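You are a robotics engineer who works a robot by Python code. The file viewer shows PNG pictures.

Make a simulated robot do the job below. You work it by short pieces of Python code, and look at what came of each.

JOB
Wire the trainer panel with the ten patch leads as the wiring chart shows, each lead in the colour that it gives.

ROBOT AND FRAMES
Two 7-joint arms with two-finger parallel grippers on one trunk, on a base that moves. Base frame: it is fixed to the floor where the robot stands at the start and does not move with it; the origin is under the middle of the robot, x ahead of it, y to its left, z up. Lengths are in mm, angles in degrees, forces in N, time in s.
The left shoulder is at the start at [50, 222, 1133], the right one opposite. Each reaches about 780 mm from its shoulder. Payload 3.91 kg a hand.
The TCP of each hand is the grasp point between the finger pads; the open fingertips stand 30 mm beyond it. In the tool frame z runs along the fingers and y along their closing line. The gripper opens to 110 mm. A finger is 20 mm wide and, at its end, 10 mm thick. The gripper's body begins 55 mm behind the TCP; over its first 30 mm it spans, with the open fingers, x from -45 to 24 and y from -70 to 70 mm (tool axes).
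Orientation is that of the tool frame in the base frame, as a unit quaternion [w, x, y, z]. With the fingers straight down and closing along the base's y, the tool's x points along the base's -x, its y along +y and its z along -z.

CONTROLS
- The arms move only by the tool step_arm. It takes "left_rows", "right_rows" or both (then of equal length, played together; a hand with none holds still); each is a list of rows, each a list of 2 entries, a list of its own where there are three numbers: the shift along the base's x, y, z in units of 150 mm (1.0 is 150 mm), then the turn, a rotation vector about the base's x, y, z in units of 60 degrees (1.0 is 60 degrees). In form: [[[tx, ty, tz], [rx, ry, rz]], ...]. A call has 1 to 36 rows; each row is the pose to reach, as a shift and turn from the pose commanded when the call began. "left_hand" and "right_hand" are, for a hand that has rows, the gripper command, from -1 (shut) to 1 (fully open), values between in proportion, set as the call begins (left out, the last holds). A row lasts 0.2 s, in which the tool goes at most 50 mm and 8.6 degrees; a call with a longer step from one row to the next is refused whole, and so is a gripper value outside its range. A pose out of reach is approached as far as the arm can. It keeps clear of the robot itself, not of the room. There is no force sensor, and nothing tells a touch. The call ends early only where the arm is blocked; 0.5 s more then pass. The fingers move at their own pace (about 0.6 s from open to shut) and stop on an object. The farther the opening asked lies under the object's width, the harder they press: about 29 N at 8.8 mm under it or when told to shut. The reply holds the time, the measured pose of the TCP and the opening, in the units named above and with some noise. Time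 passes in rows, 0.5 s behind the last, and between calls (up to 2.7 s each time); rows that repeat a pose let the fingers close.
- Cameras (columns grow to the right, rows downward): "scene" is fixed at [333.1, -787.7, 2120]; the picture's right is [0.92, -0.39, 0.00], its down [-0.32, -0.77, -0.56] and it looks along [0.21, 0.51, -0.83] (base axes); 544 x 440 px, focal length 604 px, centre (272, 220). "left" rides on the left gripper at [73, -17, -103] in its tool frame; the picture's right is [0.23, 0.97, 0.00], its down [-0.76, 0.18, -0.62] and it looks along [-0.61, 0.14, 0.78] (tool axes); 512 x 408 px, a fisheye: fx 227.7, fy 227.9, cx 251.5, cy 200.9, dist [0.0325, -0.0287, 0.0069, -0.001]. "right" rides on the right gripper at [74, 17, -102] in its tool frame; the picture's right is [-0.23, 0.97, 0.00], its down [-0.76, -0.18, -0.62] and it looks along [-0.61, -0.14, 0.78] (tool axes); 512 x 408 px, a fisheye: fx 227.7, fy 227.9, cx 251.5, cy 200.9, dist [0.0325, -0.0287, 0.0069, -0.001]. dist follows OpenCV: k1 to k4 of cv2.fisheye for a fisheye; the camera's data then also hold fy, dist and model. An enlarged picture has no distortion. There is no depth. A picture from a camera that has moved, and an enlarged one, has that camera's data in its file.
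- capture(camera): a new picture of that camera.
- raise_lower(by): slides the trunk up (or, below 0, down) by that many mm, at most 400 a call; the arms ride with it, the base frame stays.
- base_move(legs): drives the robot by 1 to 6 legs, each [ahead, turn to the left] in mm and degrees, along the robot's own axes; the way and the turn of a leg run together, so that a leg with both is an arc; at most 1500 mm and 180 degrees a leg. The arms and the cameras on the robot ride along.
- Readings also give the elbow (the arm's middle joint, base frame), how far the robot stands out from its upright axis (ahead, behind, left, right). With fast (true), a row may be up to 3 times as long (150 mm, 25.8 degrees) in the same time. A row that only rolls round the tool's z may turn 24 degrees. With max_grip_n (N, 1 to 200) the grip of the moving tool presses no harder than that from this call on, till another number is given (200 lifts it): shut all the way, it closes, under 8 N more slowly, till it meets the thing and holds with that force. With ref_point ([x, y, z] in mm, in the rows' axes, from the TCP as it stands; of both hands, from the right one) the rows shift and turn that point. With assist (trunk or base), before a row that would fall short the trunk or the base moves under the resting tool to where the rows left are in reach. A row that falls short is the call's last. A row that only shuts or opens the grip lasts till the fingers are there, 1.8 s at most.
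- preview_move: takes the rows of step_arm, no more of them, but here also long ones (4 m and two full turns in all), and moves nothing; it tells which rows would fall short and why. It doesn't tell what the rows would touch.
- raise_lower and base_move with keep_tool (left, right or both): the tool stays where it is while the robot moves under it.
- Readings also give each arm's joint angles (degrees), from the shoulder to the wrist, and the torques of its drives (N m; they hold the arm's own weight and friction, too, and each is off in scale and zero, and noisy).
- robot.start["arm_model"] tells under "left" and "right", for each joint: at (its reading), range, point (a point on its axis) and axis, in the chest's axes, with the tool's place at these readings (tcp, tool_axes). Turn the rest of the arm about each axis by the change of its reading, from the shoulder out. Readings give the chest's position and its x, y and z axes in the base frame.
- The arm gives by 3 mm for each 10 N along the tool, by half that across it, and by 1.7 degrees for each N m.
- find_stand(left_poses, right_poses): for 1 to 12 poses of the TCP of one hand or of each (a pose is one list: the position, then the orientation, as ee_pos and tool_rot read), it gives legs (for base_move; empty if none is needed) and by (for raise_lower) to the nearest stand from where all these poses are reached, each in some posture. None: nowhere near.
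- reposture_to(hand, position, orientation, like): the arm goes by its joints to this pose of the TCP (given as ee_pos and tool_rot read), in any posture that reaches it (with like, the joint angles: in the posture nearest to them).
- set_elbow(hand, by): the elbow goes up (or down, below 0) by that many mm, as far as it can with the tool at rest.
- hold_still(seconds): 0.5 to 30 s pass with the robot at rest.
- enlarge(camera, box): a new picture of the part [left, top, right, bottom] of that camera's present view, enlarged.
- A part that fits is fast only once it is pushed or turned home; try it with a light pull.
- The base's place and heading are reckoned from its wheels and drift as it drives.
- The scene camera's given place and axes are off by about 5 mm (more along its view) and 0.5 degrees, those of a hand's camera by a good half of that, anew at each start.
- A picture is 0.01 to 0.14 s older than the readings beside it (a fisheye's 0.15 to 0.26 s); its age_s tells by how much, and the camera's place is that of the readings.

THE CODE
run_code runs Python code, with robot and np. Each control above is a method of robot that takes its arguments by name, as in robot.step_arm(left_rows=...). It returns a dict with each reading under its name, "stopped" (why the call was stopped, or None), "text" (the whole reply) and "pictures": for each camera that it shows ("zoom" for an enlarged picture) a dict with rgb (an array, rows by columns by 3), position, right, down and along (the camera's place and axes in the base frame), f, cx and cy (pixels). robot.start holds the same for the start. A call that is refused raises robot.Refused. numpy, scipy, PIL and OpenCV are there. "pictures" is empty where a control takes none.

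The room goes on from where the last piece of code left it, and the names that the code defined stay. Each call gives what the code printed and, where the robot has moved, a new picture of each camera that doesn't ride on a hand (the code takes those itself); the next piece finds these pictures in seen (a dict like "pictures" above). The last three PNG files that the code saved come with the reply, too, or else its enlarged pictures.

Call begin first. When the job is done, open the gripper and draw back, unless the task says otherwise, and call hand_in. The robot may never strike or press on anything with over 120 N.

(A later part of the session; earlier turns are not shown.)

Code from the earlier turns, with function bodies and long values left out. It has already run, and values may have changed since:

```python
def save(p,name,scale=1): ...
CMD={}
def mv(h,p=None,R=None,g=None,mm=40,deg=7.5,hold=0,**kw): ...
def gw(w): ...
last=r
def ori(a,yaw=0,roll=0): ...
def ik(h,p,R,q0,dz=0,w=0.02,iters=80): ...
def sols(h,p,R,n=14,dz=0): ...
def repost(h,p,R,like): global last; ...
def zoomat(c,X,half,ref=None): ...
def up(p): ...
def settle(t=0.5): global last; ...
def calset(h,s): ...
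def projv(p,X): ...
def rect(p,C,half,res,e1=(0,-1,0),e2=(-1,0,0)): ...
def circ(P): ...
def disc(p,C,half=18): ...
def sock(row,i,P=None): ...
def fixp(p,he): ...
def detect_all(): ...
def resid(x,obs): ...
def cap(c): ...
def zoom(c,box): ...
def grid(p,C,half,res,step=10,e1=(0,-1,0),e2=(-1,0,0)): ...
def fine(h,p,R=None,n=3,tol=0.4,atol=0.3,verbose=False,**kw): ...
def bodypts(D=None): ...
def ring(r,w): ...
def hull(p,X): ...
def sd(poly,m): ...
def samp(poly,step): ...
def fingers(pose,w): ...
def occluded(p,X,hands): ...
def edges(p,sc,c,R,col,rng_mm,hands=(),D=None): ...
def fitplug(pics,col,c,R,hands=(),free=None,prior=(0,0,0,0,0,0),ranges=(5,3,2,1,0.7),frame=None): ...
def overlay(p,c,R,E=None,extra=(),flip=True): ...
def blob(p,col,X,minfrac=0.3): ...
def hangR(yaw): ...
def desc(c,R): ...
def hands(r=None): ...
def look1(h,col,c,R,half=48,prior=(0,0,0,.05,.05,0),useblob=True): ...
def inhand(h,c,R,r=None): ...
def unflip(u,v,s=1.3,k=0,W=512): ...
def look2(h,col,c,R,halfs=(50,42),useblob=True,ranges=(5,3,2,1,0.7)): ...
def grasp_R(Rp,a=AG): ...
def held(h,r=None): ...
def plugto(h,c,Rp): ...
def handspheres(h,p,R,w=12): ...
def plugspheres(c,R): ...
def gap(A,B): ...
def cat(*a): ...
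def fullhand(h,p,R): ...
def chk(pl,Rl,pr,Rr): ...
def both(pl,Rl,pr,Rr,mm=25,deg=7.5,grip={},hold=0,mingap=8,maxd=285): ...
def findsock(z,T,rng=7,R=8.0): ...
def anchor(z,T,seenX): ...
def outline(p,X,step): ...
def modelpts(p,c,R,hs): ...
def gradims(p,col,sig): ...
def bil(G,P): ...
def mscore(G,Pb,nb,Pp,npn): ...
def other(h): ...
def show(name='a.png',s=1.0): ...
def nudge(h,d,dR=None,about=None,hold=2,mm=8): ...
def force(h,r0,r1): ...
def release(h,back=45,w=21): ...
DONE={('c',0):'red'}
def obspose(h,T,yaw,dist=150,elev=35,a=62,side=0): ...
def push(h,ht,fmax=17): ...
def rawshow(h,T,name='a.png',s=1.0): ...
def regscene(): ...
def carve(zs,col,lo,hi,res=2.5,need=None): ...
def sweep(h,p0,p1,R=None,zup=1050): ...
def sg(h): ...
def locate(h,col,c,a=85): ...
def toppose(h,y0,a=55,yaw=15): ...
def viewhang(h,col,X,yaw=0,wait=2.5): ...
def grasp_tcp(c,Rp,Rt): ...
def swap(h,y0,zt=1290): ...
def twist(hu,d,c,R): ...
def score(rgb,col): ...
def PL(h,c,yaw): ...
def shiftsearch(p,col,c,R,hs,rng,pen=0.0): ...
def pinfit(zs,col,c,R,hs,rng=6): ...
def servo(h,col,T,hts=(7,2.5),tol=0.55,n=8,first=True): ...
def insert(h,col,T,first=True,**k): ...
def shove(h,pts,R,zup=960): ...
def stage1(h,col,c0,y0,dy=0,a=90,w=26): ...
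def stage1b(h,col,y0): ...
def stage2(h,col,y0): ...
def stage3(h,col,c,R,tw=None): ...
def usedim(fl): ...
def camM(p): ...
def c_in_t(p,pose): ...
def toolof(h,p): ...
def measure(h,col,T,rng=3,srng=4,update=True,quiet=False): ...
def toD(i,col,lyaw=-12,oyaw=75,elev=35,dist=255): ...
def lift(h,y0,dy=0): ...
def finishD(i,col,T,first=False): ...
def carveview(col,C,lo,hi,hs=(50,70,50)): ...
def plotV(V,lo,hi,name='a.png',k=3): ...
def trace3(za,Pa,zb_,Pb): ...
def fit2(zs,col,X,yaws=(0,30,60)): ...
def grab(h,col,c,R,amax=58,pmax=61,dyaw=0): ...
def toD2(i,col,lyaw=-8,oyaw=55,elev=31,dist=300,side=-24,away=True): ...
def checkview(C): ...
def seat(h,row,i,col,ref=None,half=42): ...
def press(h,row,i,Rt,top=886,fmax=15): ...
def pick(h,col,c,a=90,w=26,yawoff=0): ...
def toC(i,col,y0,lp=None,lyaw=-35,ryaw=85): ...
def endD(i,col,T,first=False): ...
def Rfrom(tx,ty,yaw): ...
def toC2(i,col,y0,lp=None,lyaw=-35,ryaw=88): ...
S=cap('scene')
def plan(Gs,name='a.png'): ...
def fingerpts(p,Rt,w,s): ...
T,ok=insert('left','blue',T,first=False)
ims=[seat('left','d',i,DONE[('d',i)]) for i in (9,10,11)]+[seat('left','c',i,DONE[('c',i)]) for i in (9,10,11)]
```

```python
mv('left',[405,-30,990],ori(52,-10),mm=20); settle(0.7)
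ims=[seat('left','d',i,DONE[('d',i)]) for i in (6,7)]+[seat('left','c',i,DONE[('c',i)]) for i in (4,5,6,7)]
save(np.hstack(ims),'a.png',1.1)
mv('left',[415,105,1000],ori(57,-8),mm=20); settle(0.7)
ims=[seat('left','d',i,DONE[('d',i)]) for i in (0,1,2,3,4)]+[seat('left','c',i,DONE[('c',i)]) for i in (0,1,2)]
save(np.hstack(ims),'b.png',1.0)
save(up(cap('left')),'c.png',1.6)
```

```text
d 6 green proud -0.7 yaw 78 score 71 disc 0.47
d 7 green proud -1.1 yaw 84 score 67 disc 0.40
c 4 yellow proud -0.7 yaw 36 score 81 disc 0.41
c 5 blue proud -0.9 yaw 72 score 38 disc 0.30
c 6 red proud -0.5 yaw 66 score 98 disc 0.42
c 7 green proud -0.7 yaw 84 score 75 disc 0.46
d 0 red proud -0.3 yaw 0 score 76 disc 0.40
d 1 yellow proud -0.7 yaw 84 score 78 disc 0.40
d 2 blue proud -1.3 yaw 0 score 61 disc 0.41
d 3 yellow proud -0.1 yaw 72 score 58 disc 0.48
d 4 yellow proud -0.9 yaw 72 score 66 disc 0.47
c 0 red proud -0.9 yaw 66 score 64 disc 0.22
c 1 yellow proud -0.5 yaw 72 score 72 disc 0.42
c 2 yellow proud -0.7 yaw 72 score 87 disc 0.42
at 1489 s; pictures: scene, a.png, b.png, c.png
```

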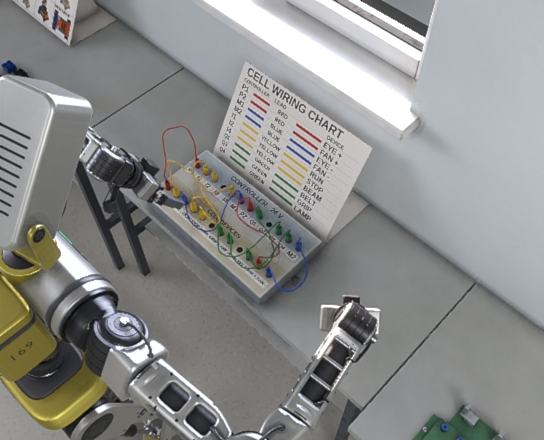

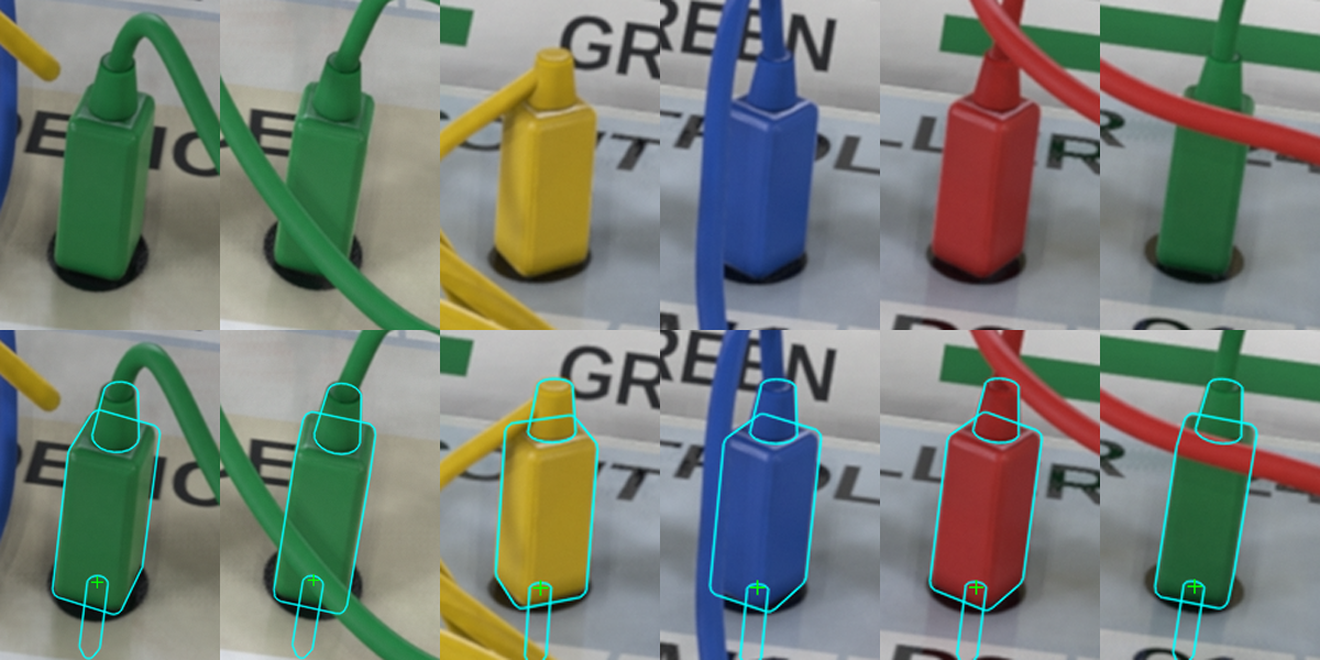

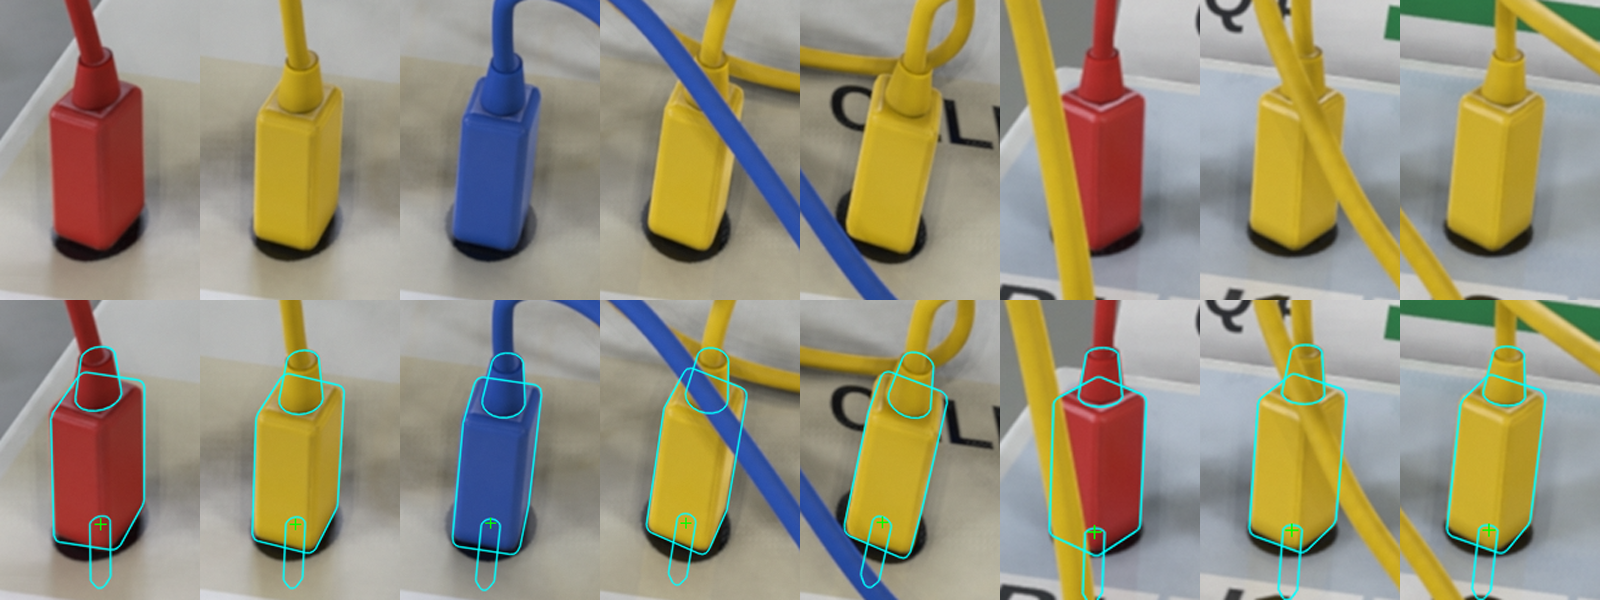

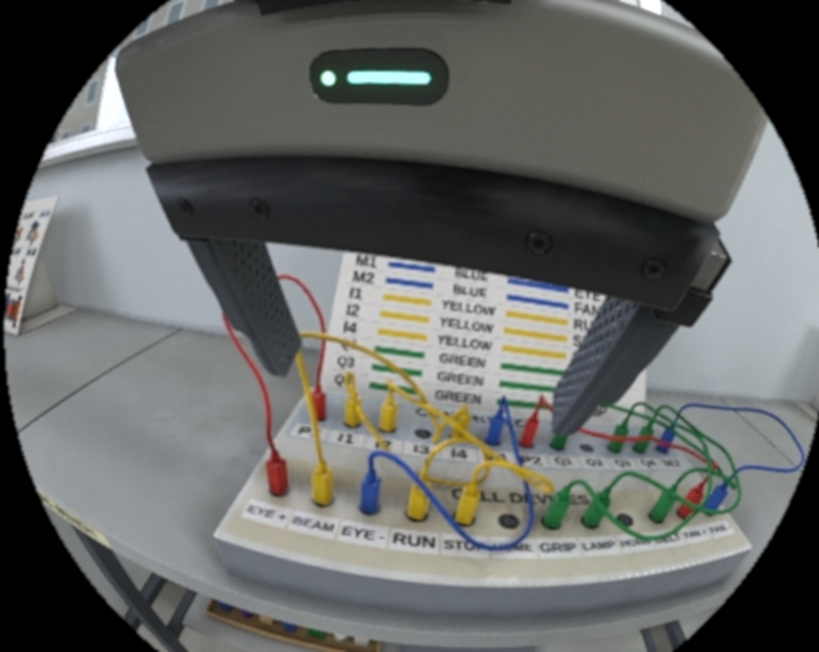

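```python
ql=last['left_joint angles']; qr=last['right_joint angles']
for h,q0,c in (('left',ql,[([430,330,930],30,-50),([440,330,915],22,-55),([450,350,915],20,-60)]),('right',qr,[([430,-320,930],30,50),([440,-340,915],22,55),([440,-340,915],20,60)])):
    for p,a,yw in c:
        q,e,m,el=ik(h,p,ori(a,yw),q0); print(h,p,a,yw,q.round(),round(e,3),round(m,1),el)
mv('left',[405,110,1070],ori(58,-10),mm=20)
mv('left',[410,330,1080],ori(55,-30),mm=25)
mv('left',[425,360,990],ori(42,-48),mm=20)
save(up(cap('left')),'c.png',1.6)
```

```text
left [430, 330, 930] 30 -50 [  77.   95. -106.  113.  156.  -26.  -92.] 0.0 8.0 [  80.07  527.48 1161.46]
left [440, 330, 915] 22 -55 [-45. 102.   0. 103.  25.  38.  42.] 0.0 20.8 [ 143.87  520.85 1193.81]
left [450, 350, 915] 20 -60 [-12.  57.   8.  94. 126. -63. -82.] 0.0 38.2 [  74.13  479.38 1003.51]
right [430, -320, 930] 30 50 [  78.   95. -108.  112.  156.  -27.  -92.] 0.0 7.8 [  78.84 -513.31 1161.3 ]
right [440, -340, 915] 22 55 [  32.   90.  -67.   98.  164.  -41. -118.] 0.305 0.0 [ 105.48 -512.71 1152.98]
right [440, -340, 915] 20 60 [-13.  50.  16.  95. 118. -69. -79.] 0.0 45.6 [  66.19 -446.25  978.22]
at 1494 s; pictures: scene, c.png
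```

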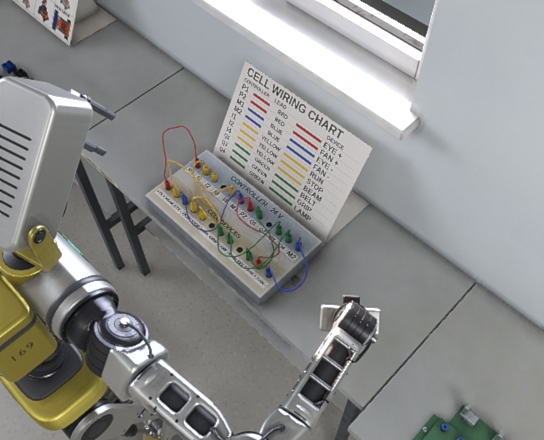

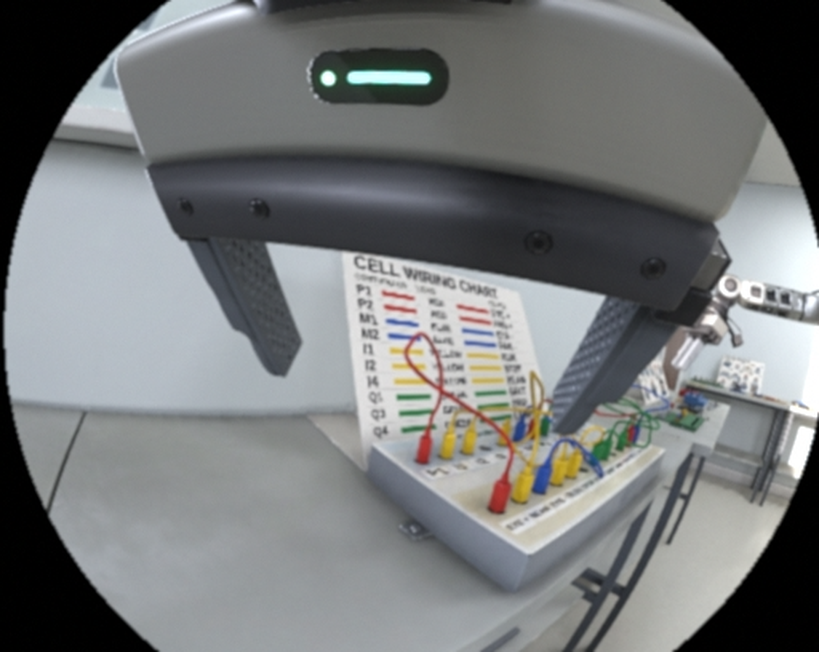

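```python
mv('left',[440,330,880],ori(42,-48),mm=18); settle(0.7)
L=cap('left')
a=np.hstack([up(zoomat('left',sock('d',1)+[0,0,12],36,L)),up(zoomat('left',sock('d',4)+[0,0,12],30,L)),up(zoomat('left',sock('c',1)+[0,0,12],36,L))])
save(a,'a.png',1.1)
mv('right',[420,-400,990],ori(48,45),g=1,mm=18)
mv('right',[415,-350,900],ori(44,45),mm=18); settle(0.7)
Rr_=cap('right')
b=np.hstack([up(zoomat('right',sock('d',7)+[0,0,12],30,Rr_)),up(zoomat('right',sock('d',10)+[0,0,12],36,Rr_)),up(zoomat('right',sock('c',10)+[0,0,12],34,Rr_))])
save(b,'b.png',1.1)
save(np.hstack([up(zoomat('left',sock('c',5)+[0,0,12],30,L)),up(zoomat('right',sock('c',6)+[0,0,12],30,Rr_)),up(Rr_)[:, :][np.r_[0:408,[407]*104]]]),'c.png',1.1)
```

```text
at 1500 s; pictures: scene, a.png, b.png, c.png
```

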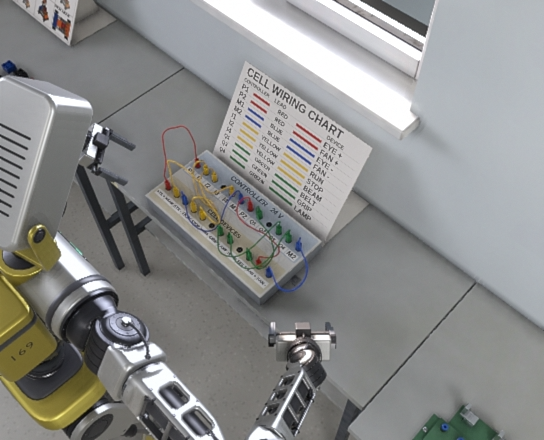

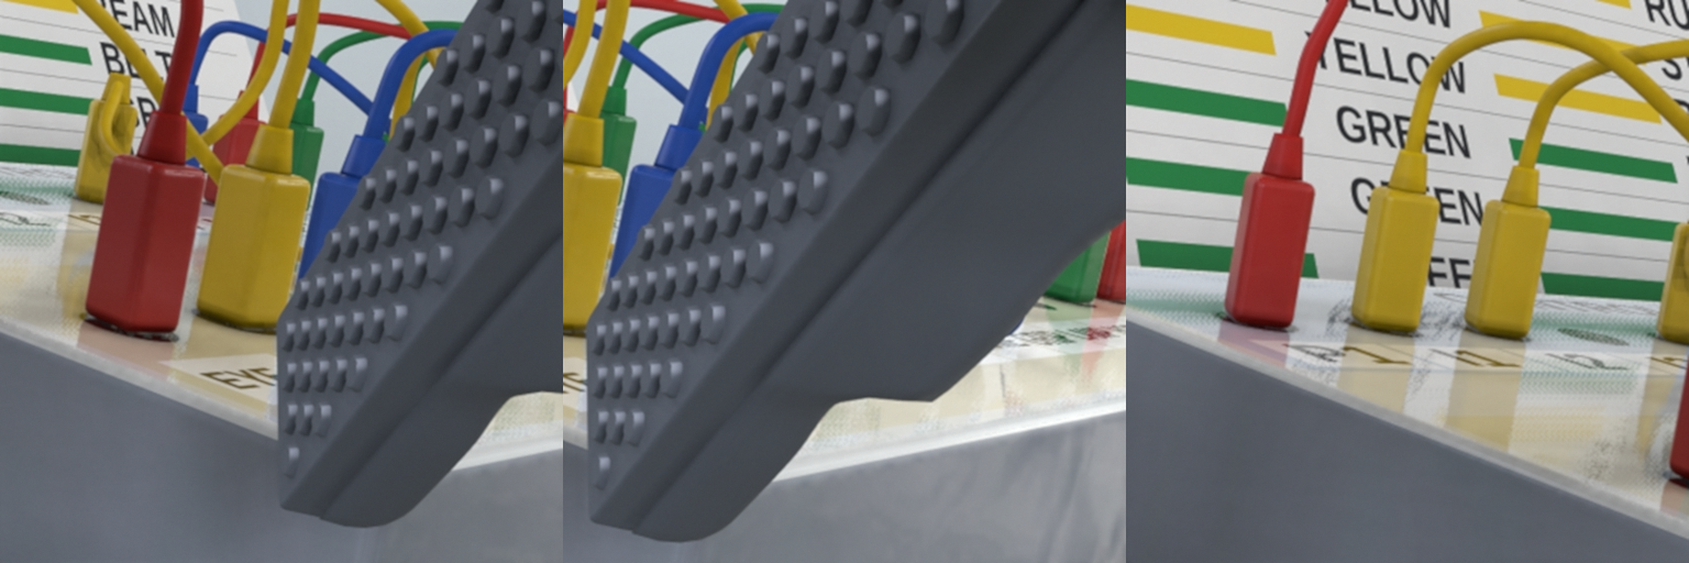

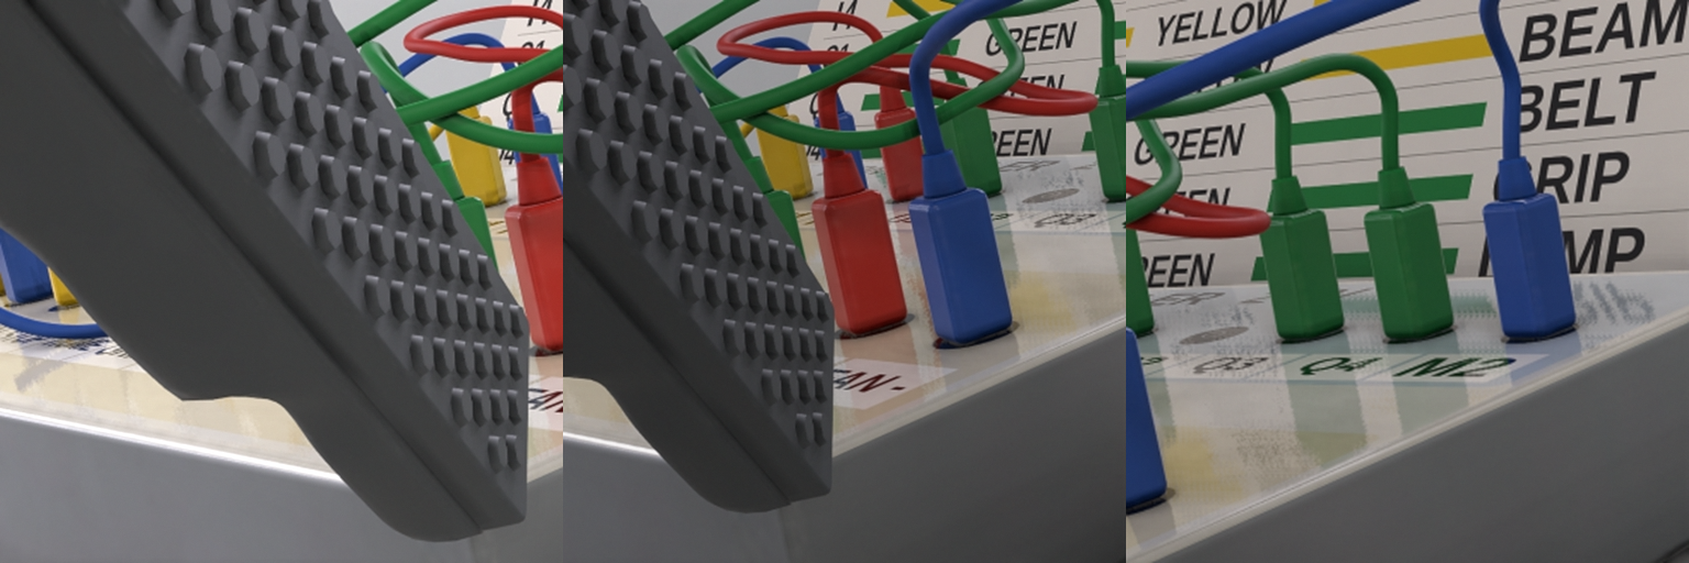

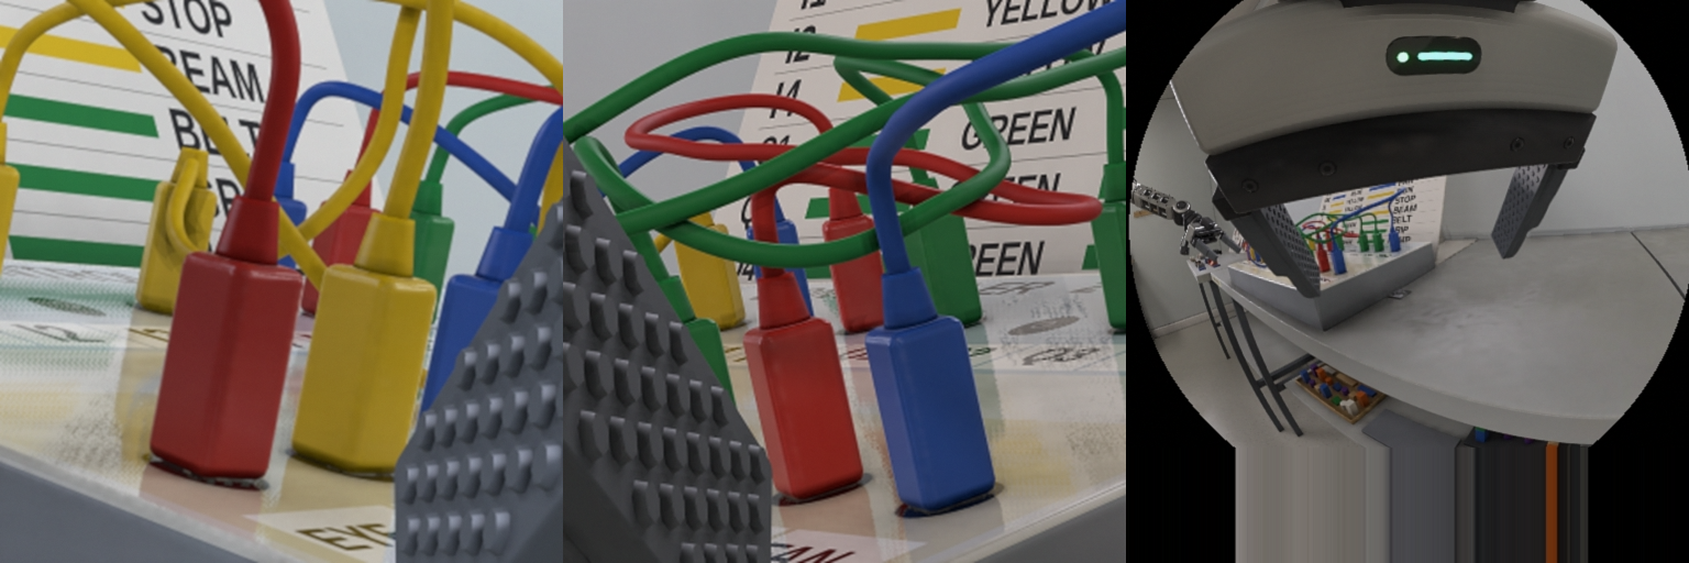

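```python
mv('left',g=gw(8),hold=3); mv('right',g=gw(8),hold=3); settle(0.5)
L=cap('left'); Rr_=cap('right')
a=np.hstack([up(zoomat('left',sock('d',2)+[0,0,10],22,L)),up(zoomat('left',sock('d',4)+[0,0,10],22,L)),up(zoomat('left',sock('d',7)+[0,0,10],22,L))])
save(a,'a.png',1.1)
b=np.hstack([up(zoomat('right',sock('d',3)+[0,0,10],22,Rr_)),up(zoomat('right',sock('d',7)+[0,0,10],22,Rr_)),up(zoomat('right',sock('d',9)+[0,0,10],24,Rr_))])
save(b,'b.png',1.1)
```

```text
at 1503 s; pictures: scene, a.png, b.png
```

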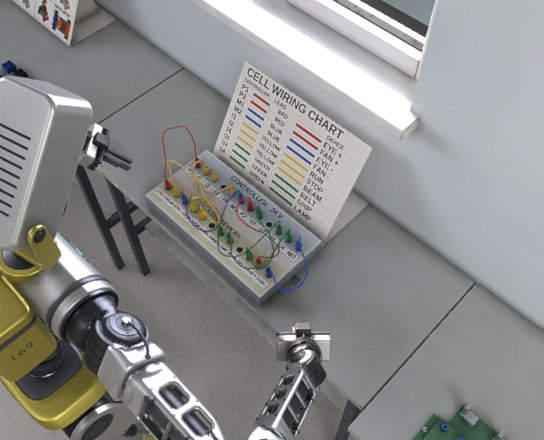

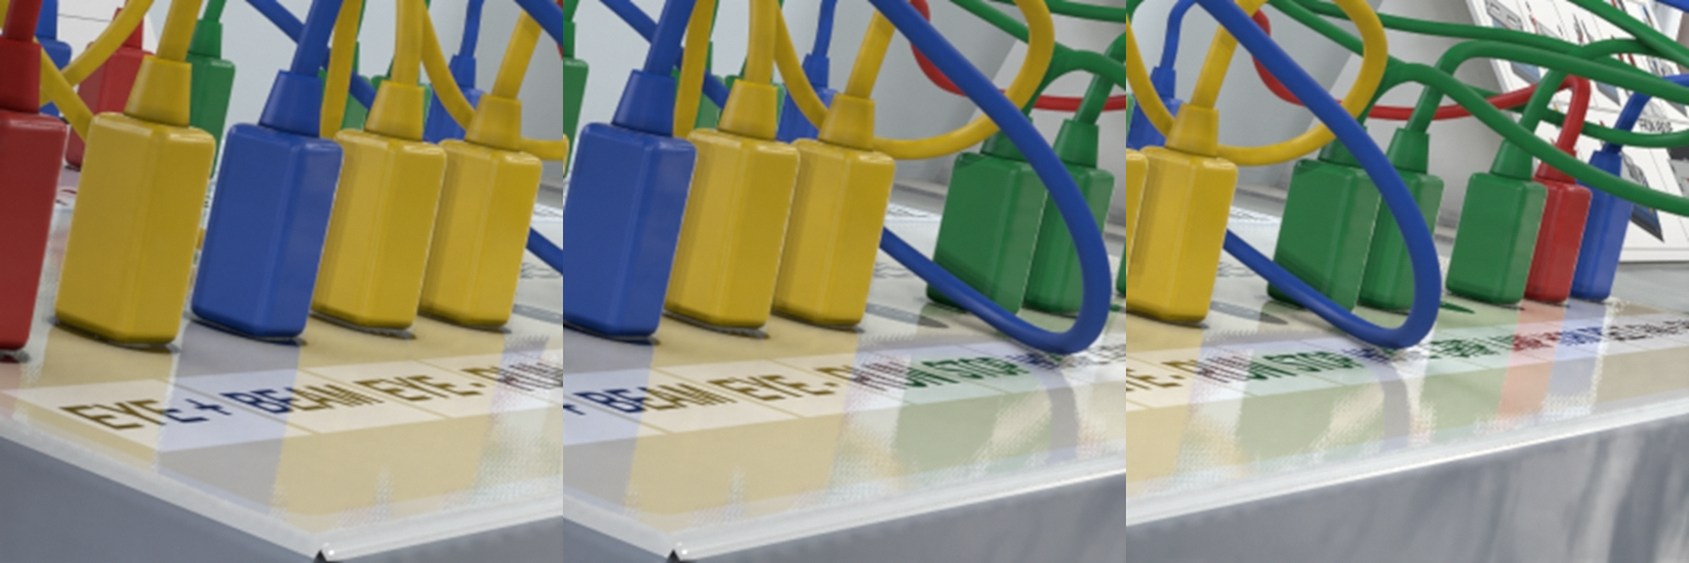

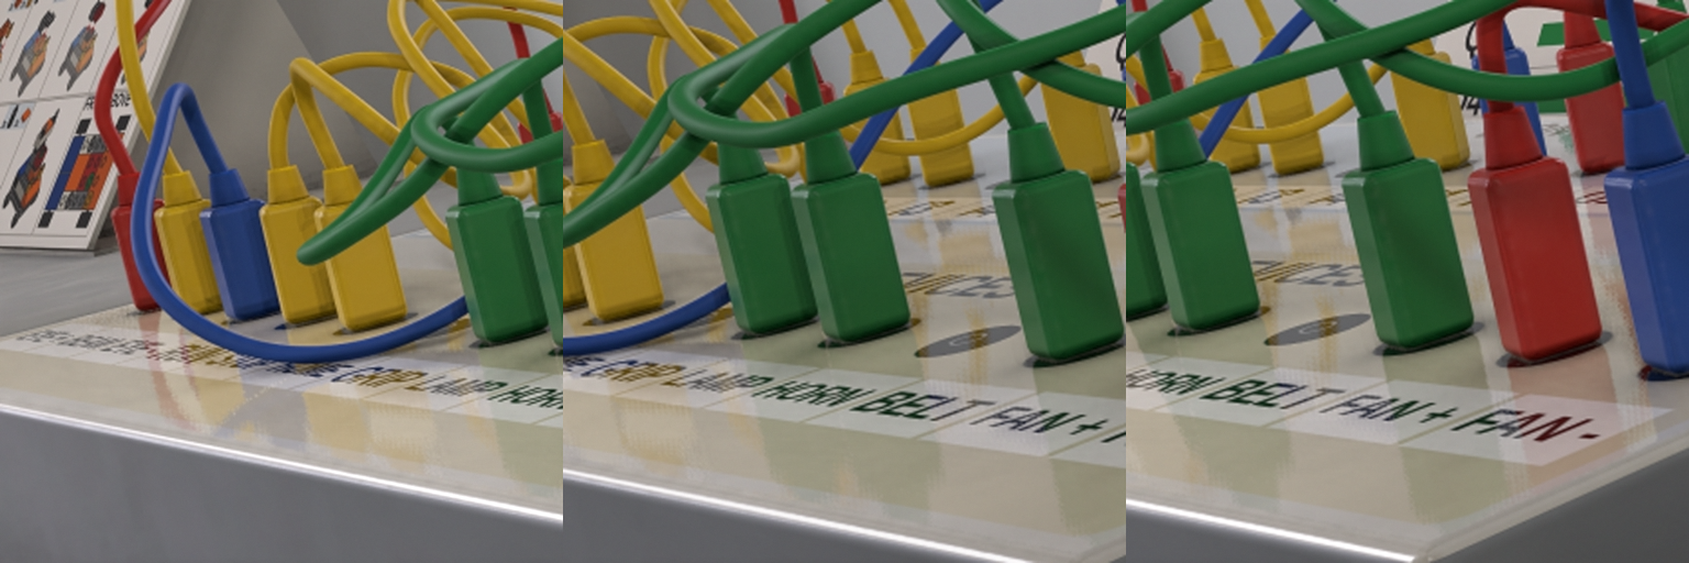

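```python
mv('left',[425,380,990],ori(45,-45),mm=20); mv('right',[415,-400,1000],ori(48,42),mm=20)
mv('left',[410,400,1070],ori(55,-30),g=1,mm=20); mv('right',[410,-420,1070],ori(55,30),g=1,mm=20)
r=robot.hold_still(seconds=4); print(r['left_gripper_width'],r['right_gripper_width'])
S=cap('scene')
save(zoomat('scene',[540,0,880],100,S),'a.png',2.2)
save(np.hstack([zoomat('scene',[530,110,890],52,S)['rgb'],zoomat('scene',[530,-110,890],52,S)['rgb']]),'b.png',1.5)
save(zoomat('scene',[730,0,950],80,S),'c.png',1.6)
```

```text
110.1 109.6
at 1513 s; pictures: scene, a.png, b.png, c.png
```

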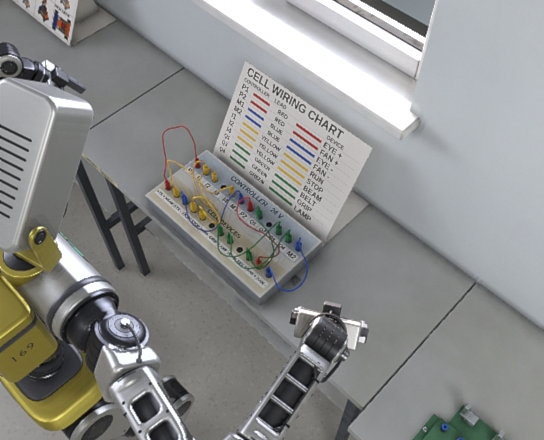

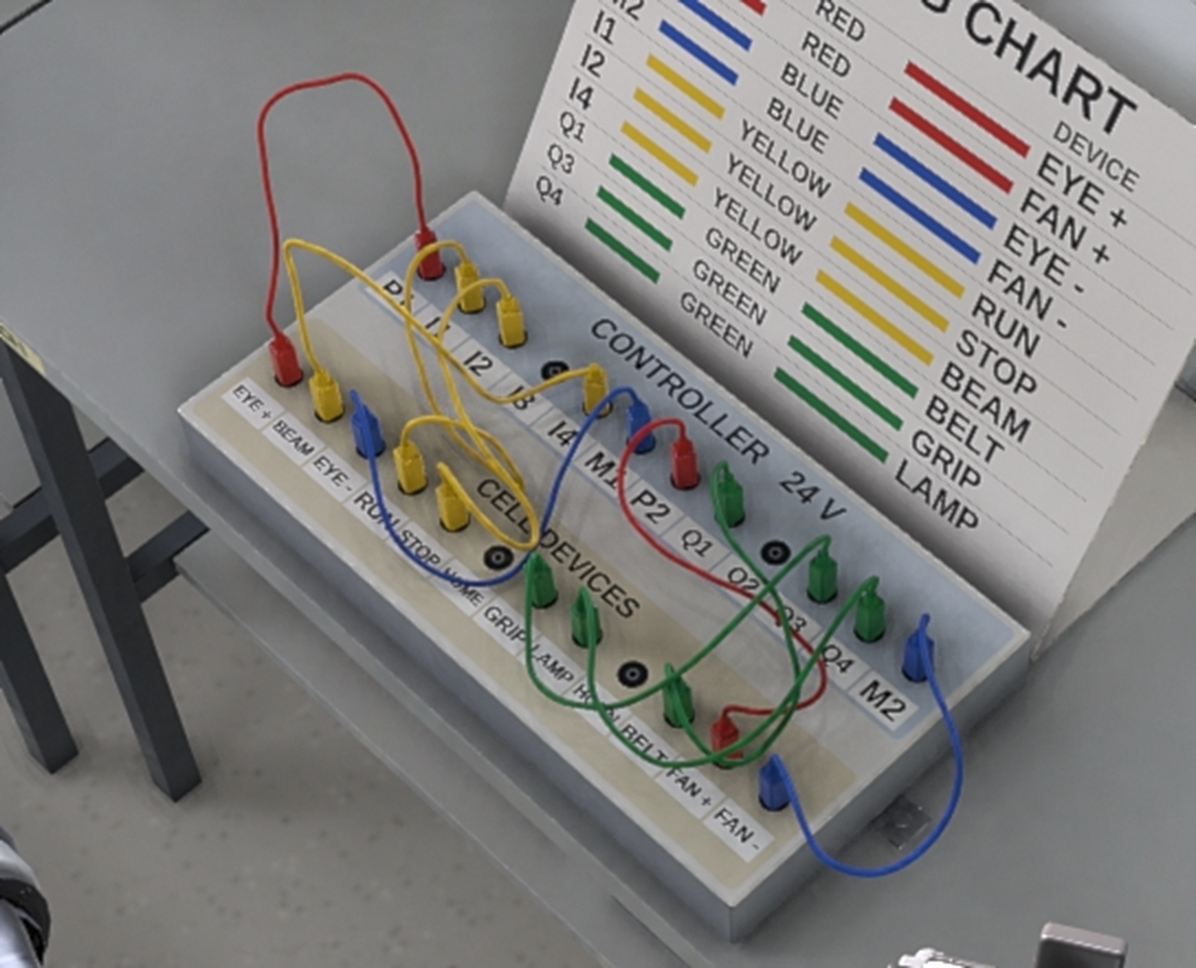

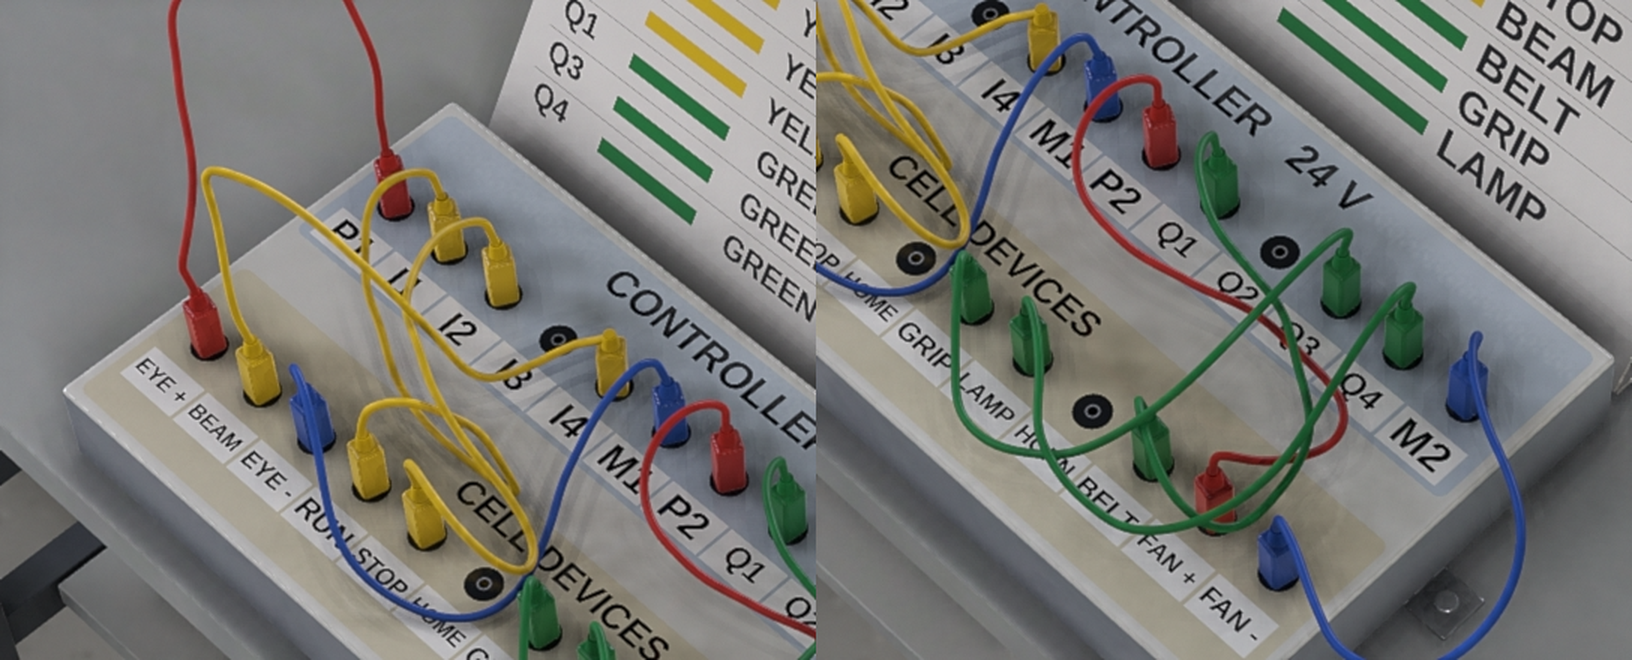

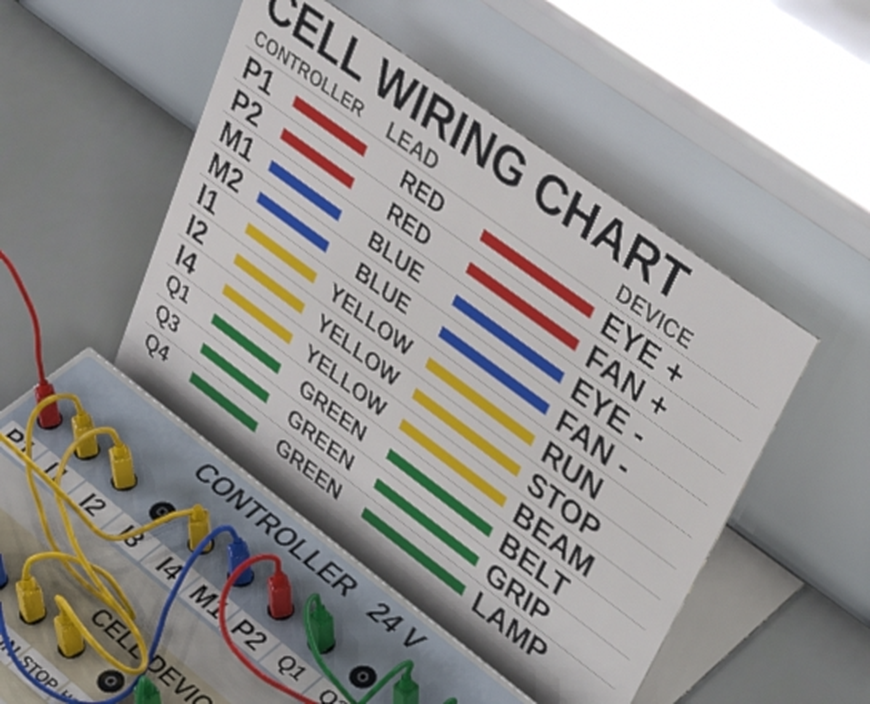

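Request:
hand_in()

```text
Handed in.
```

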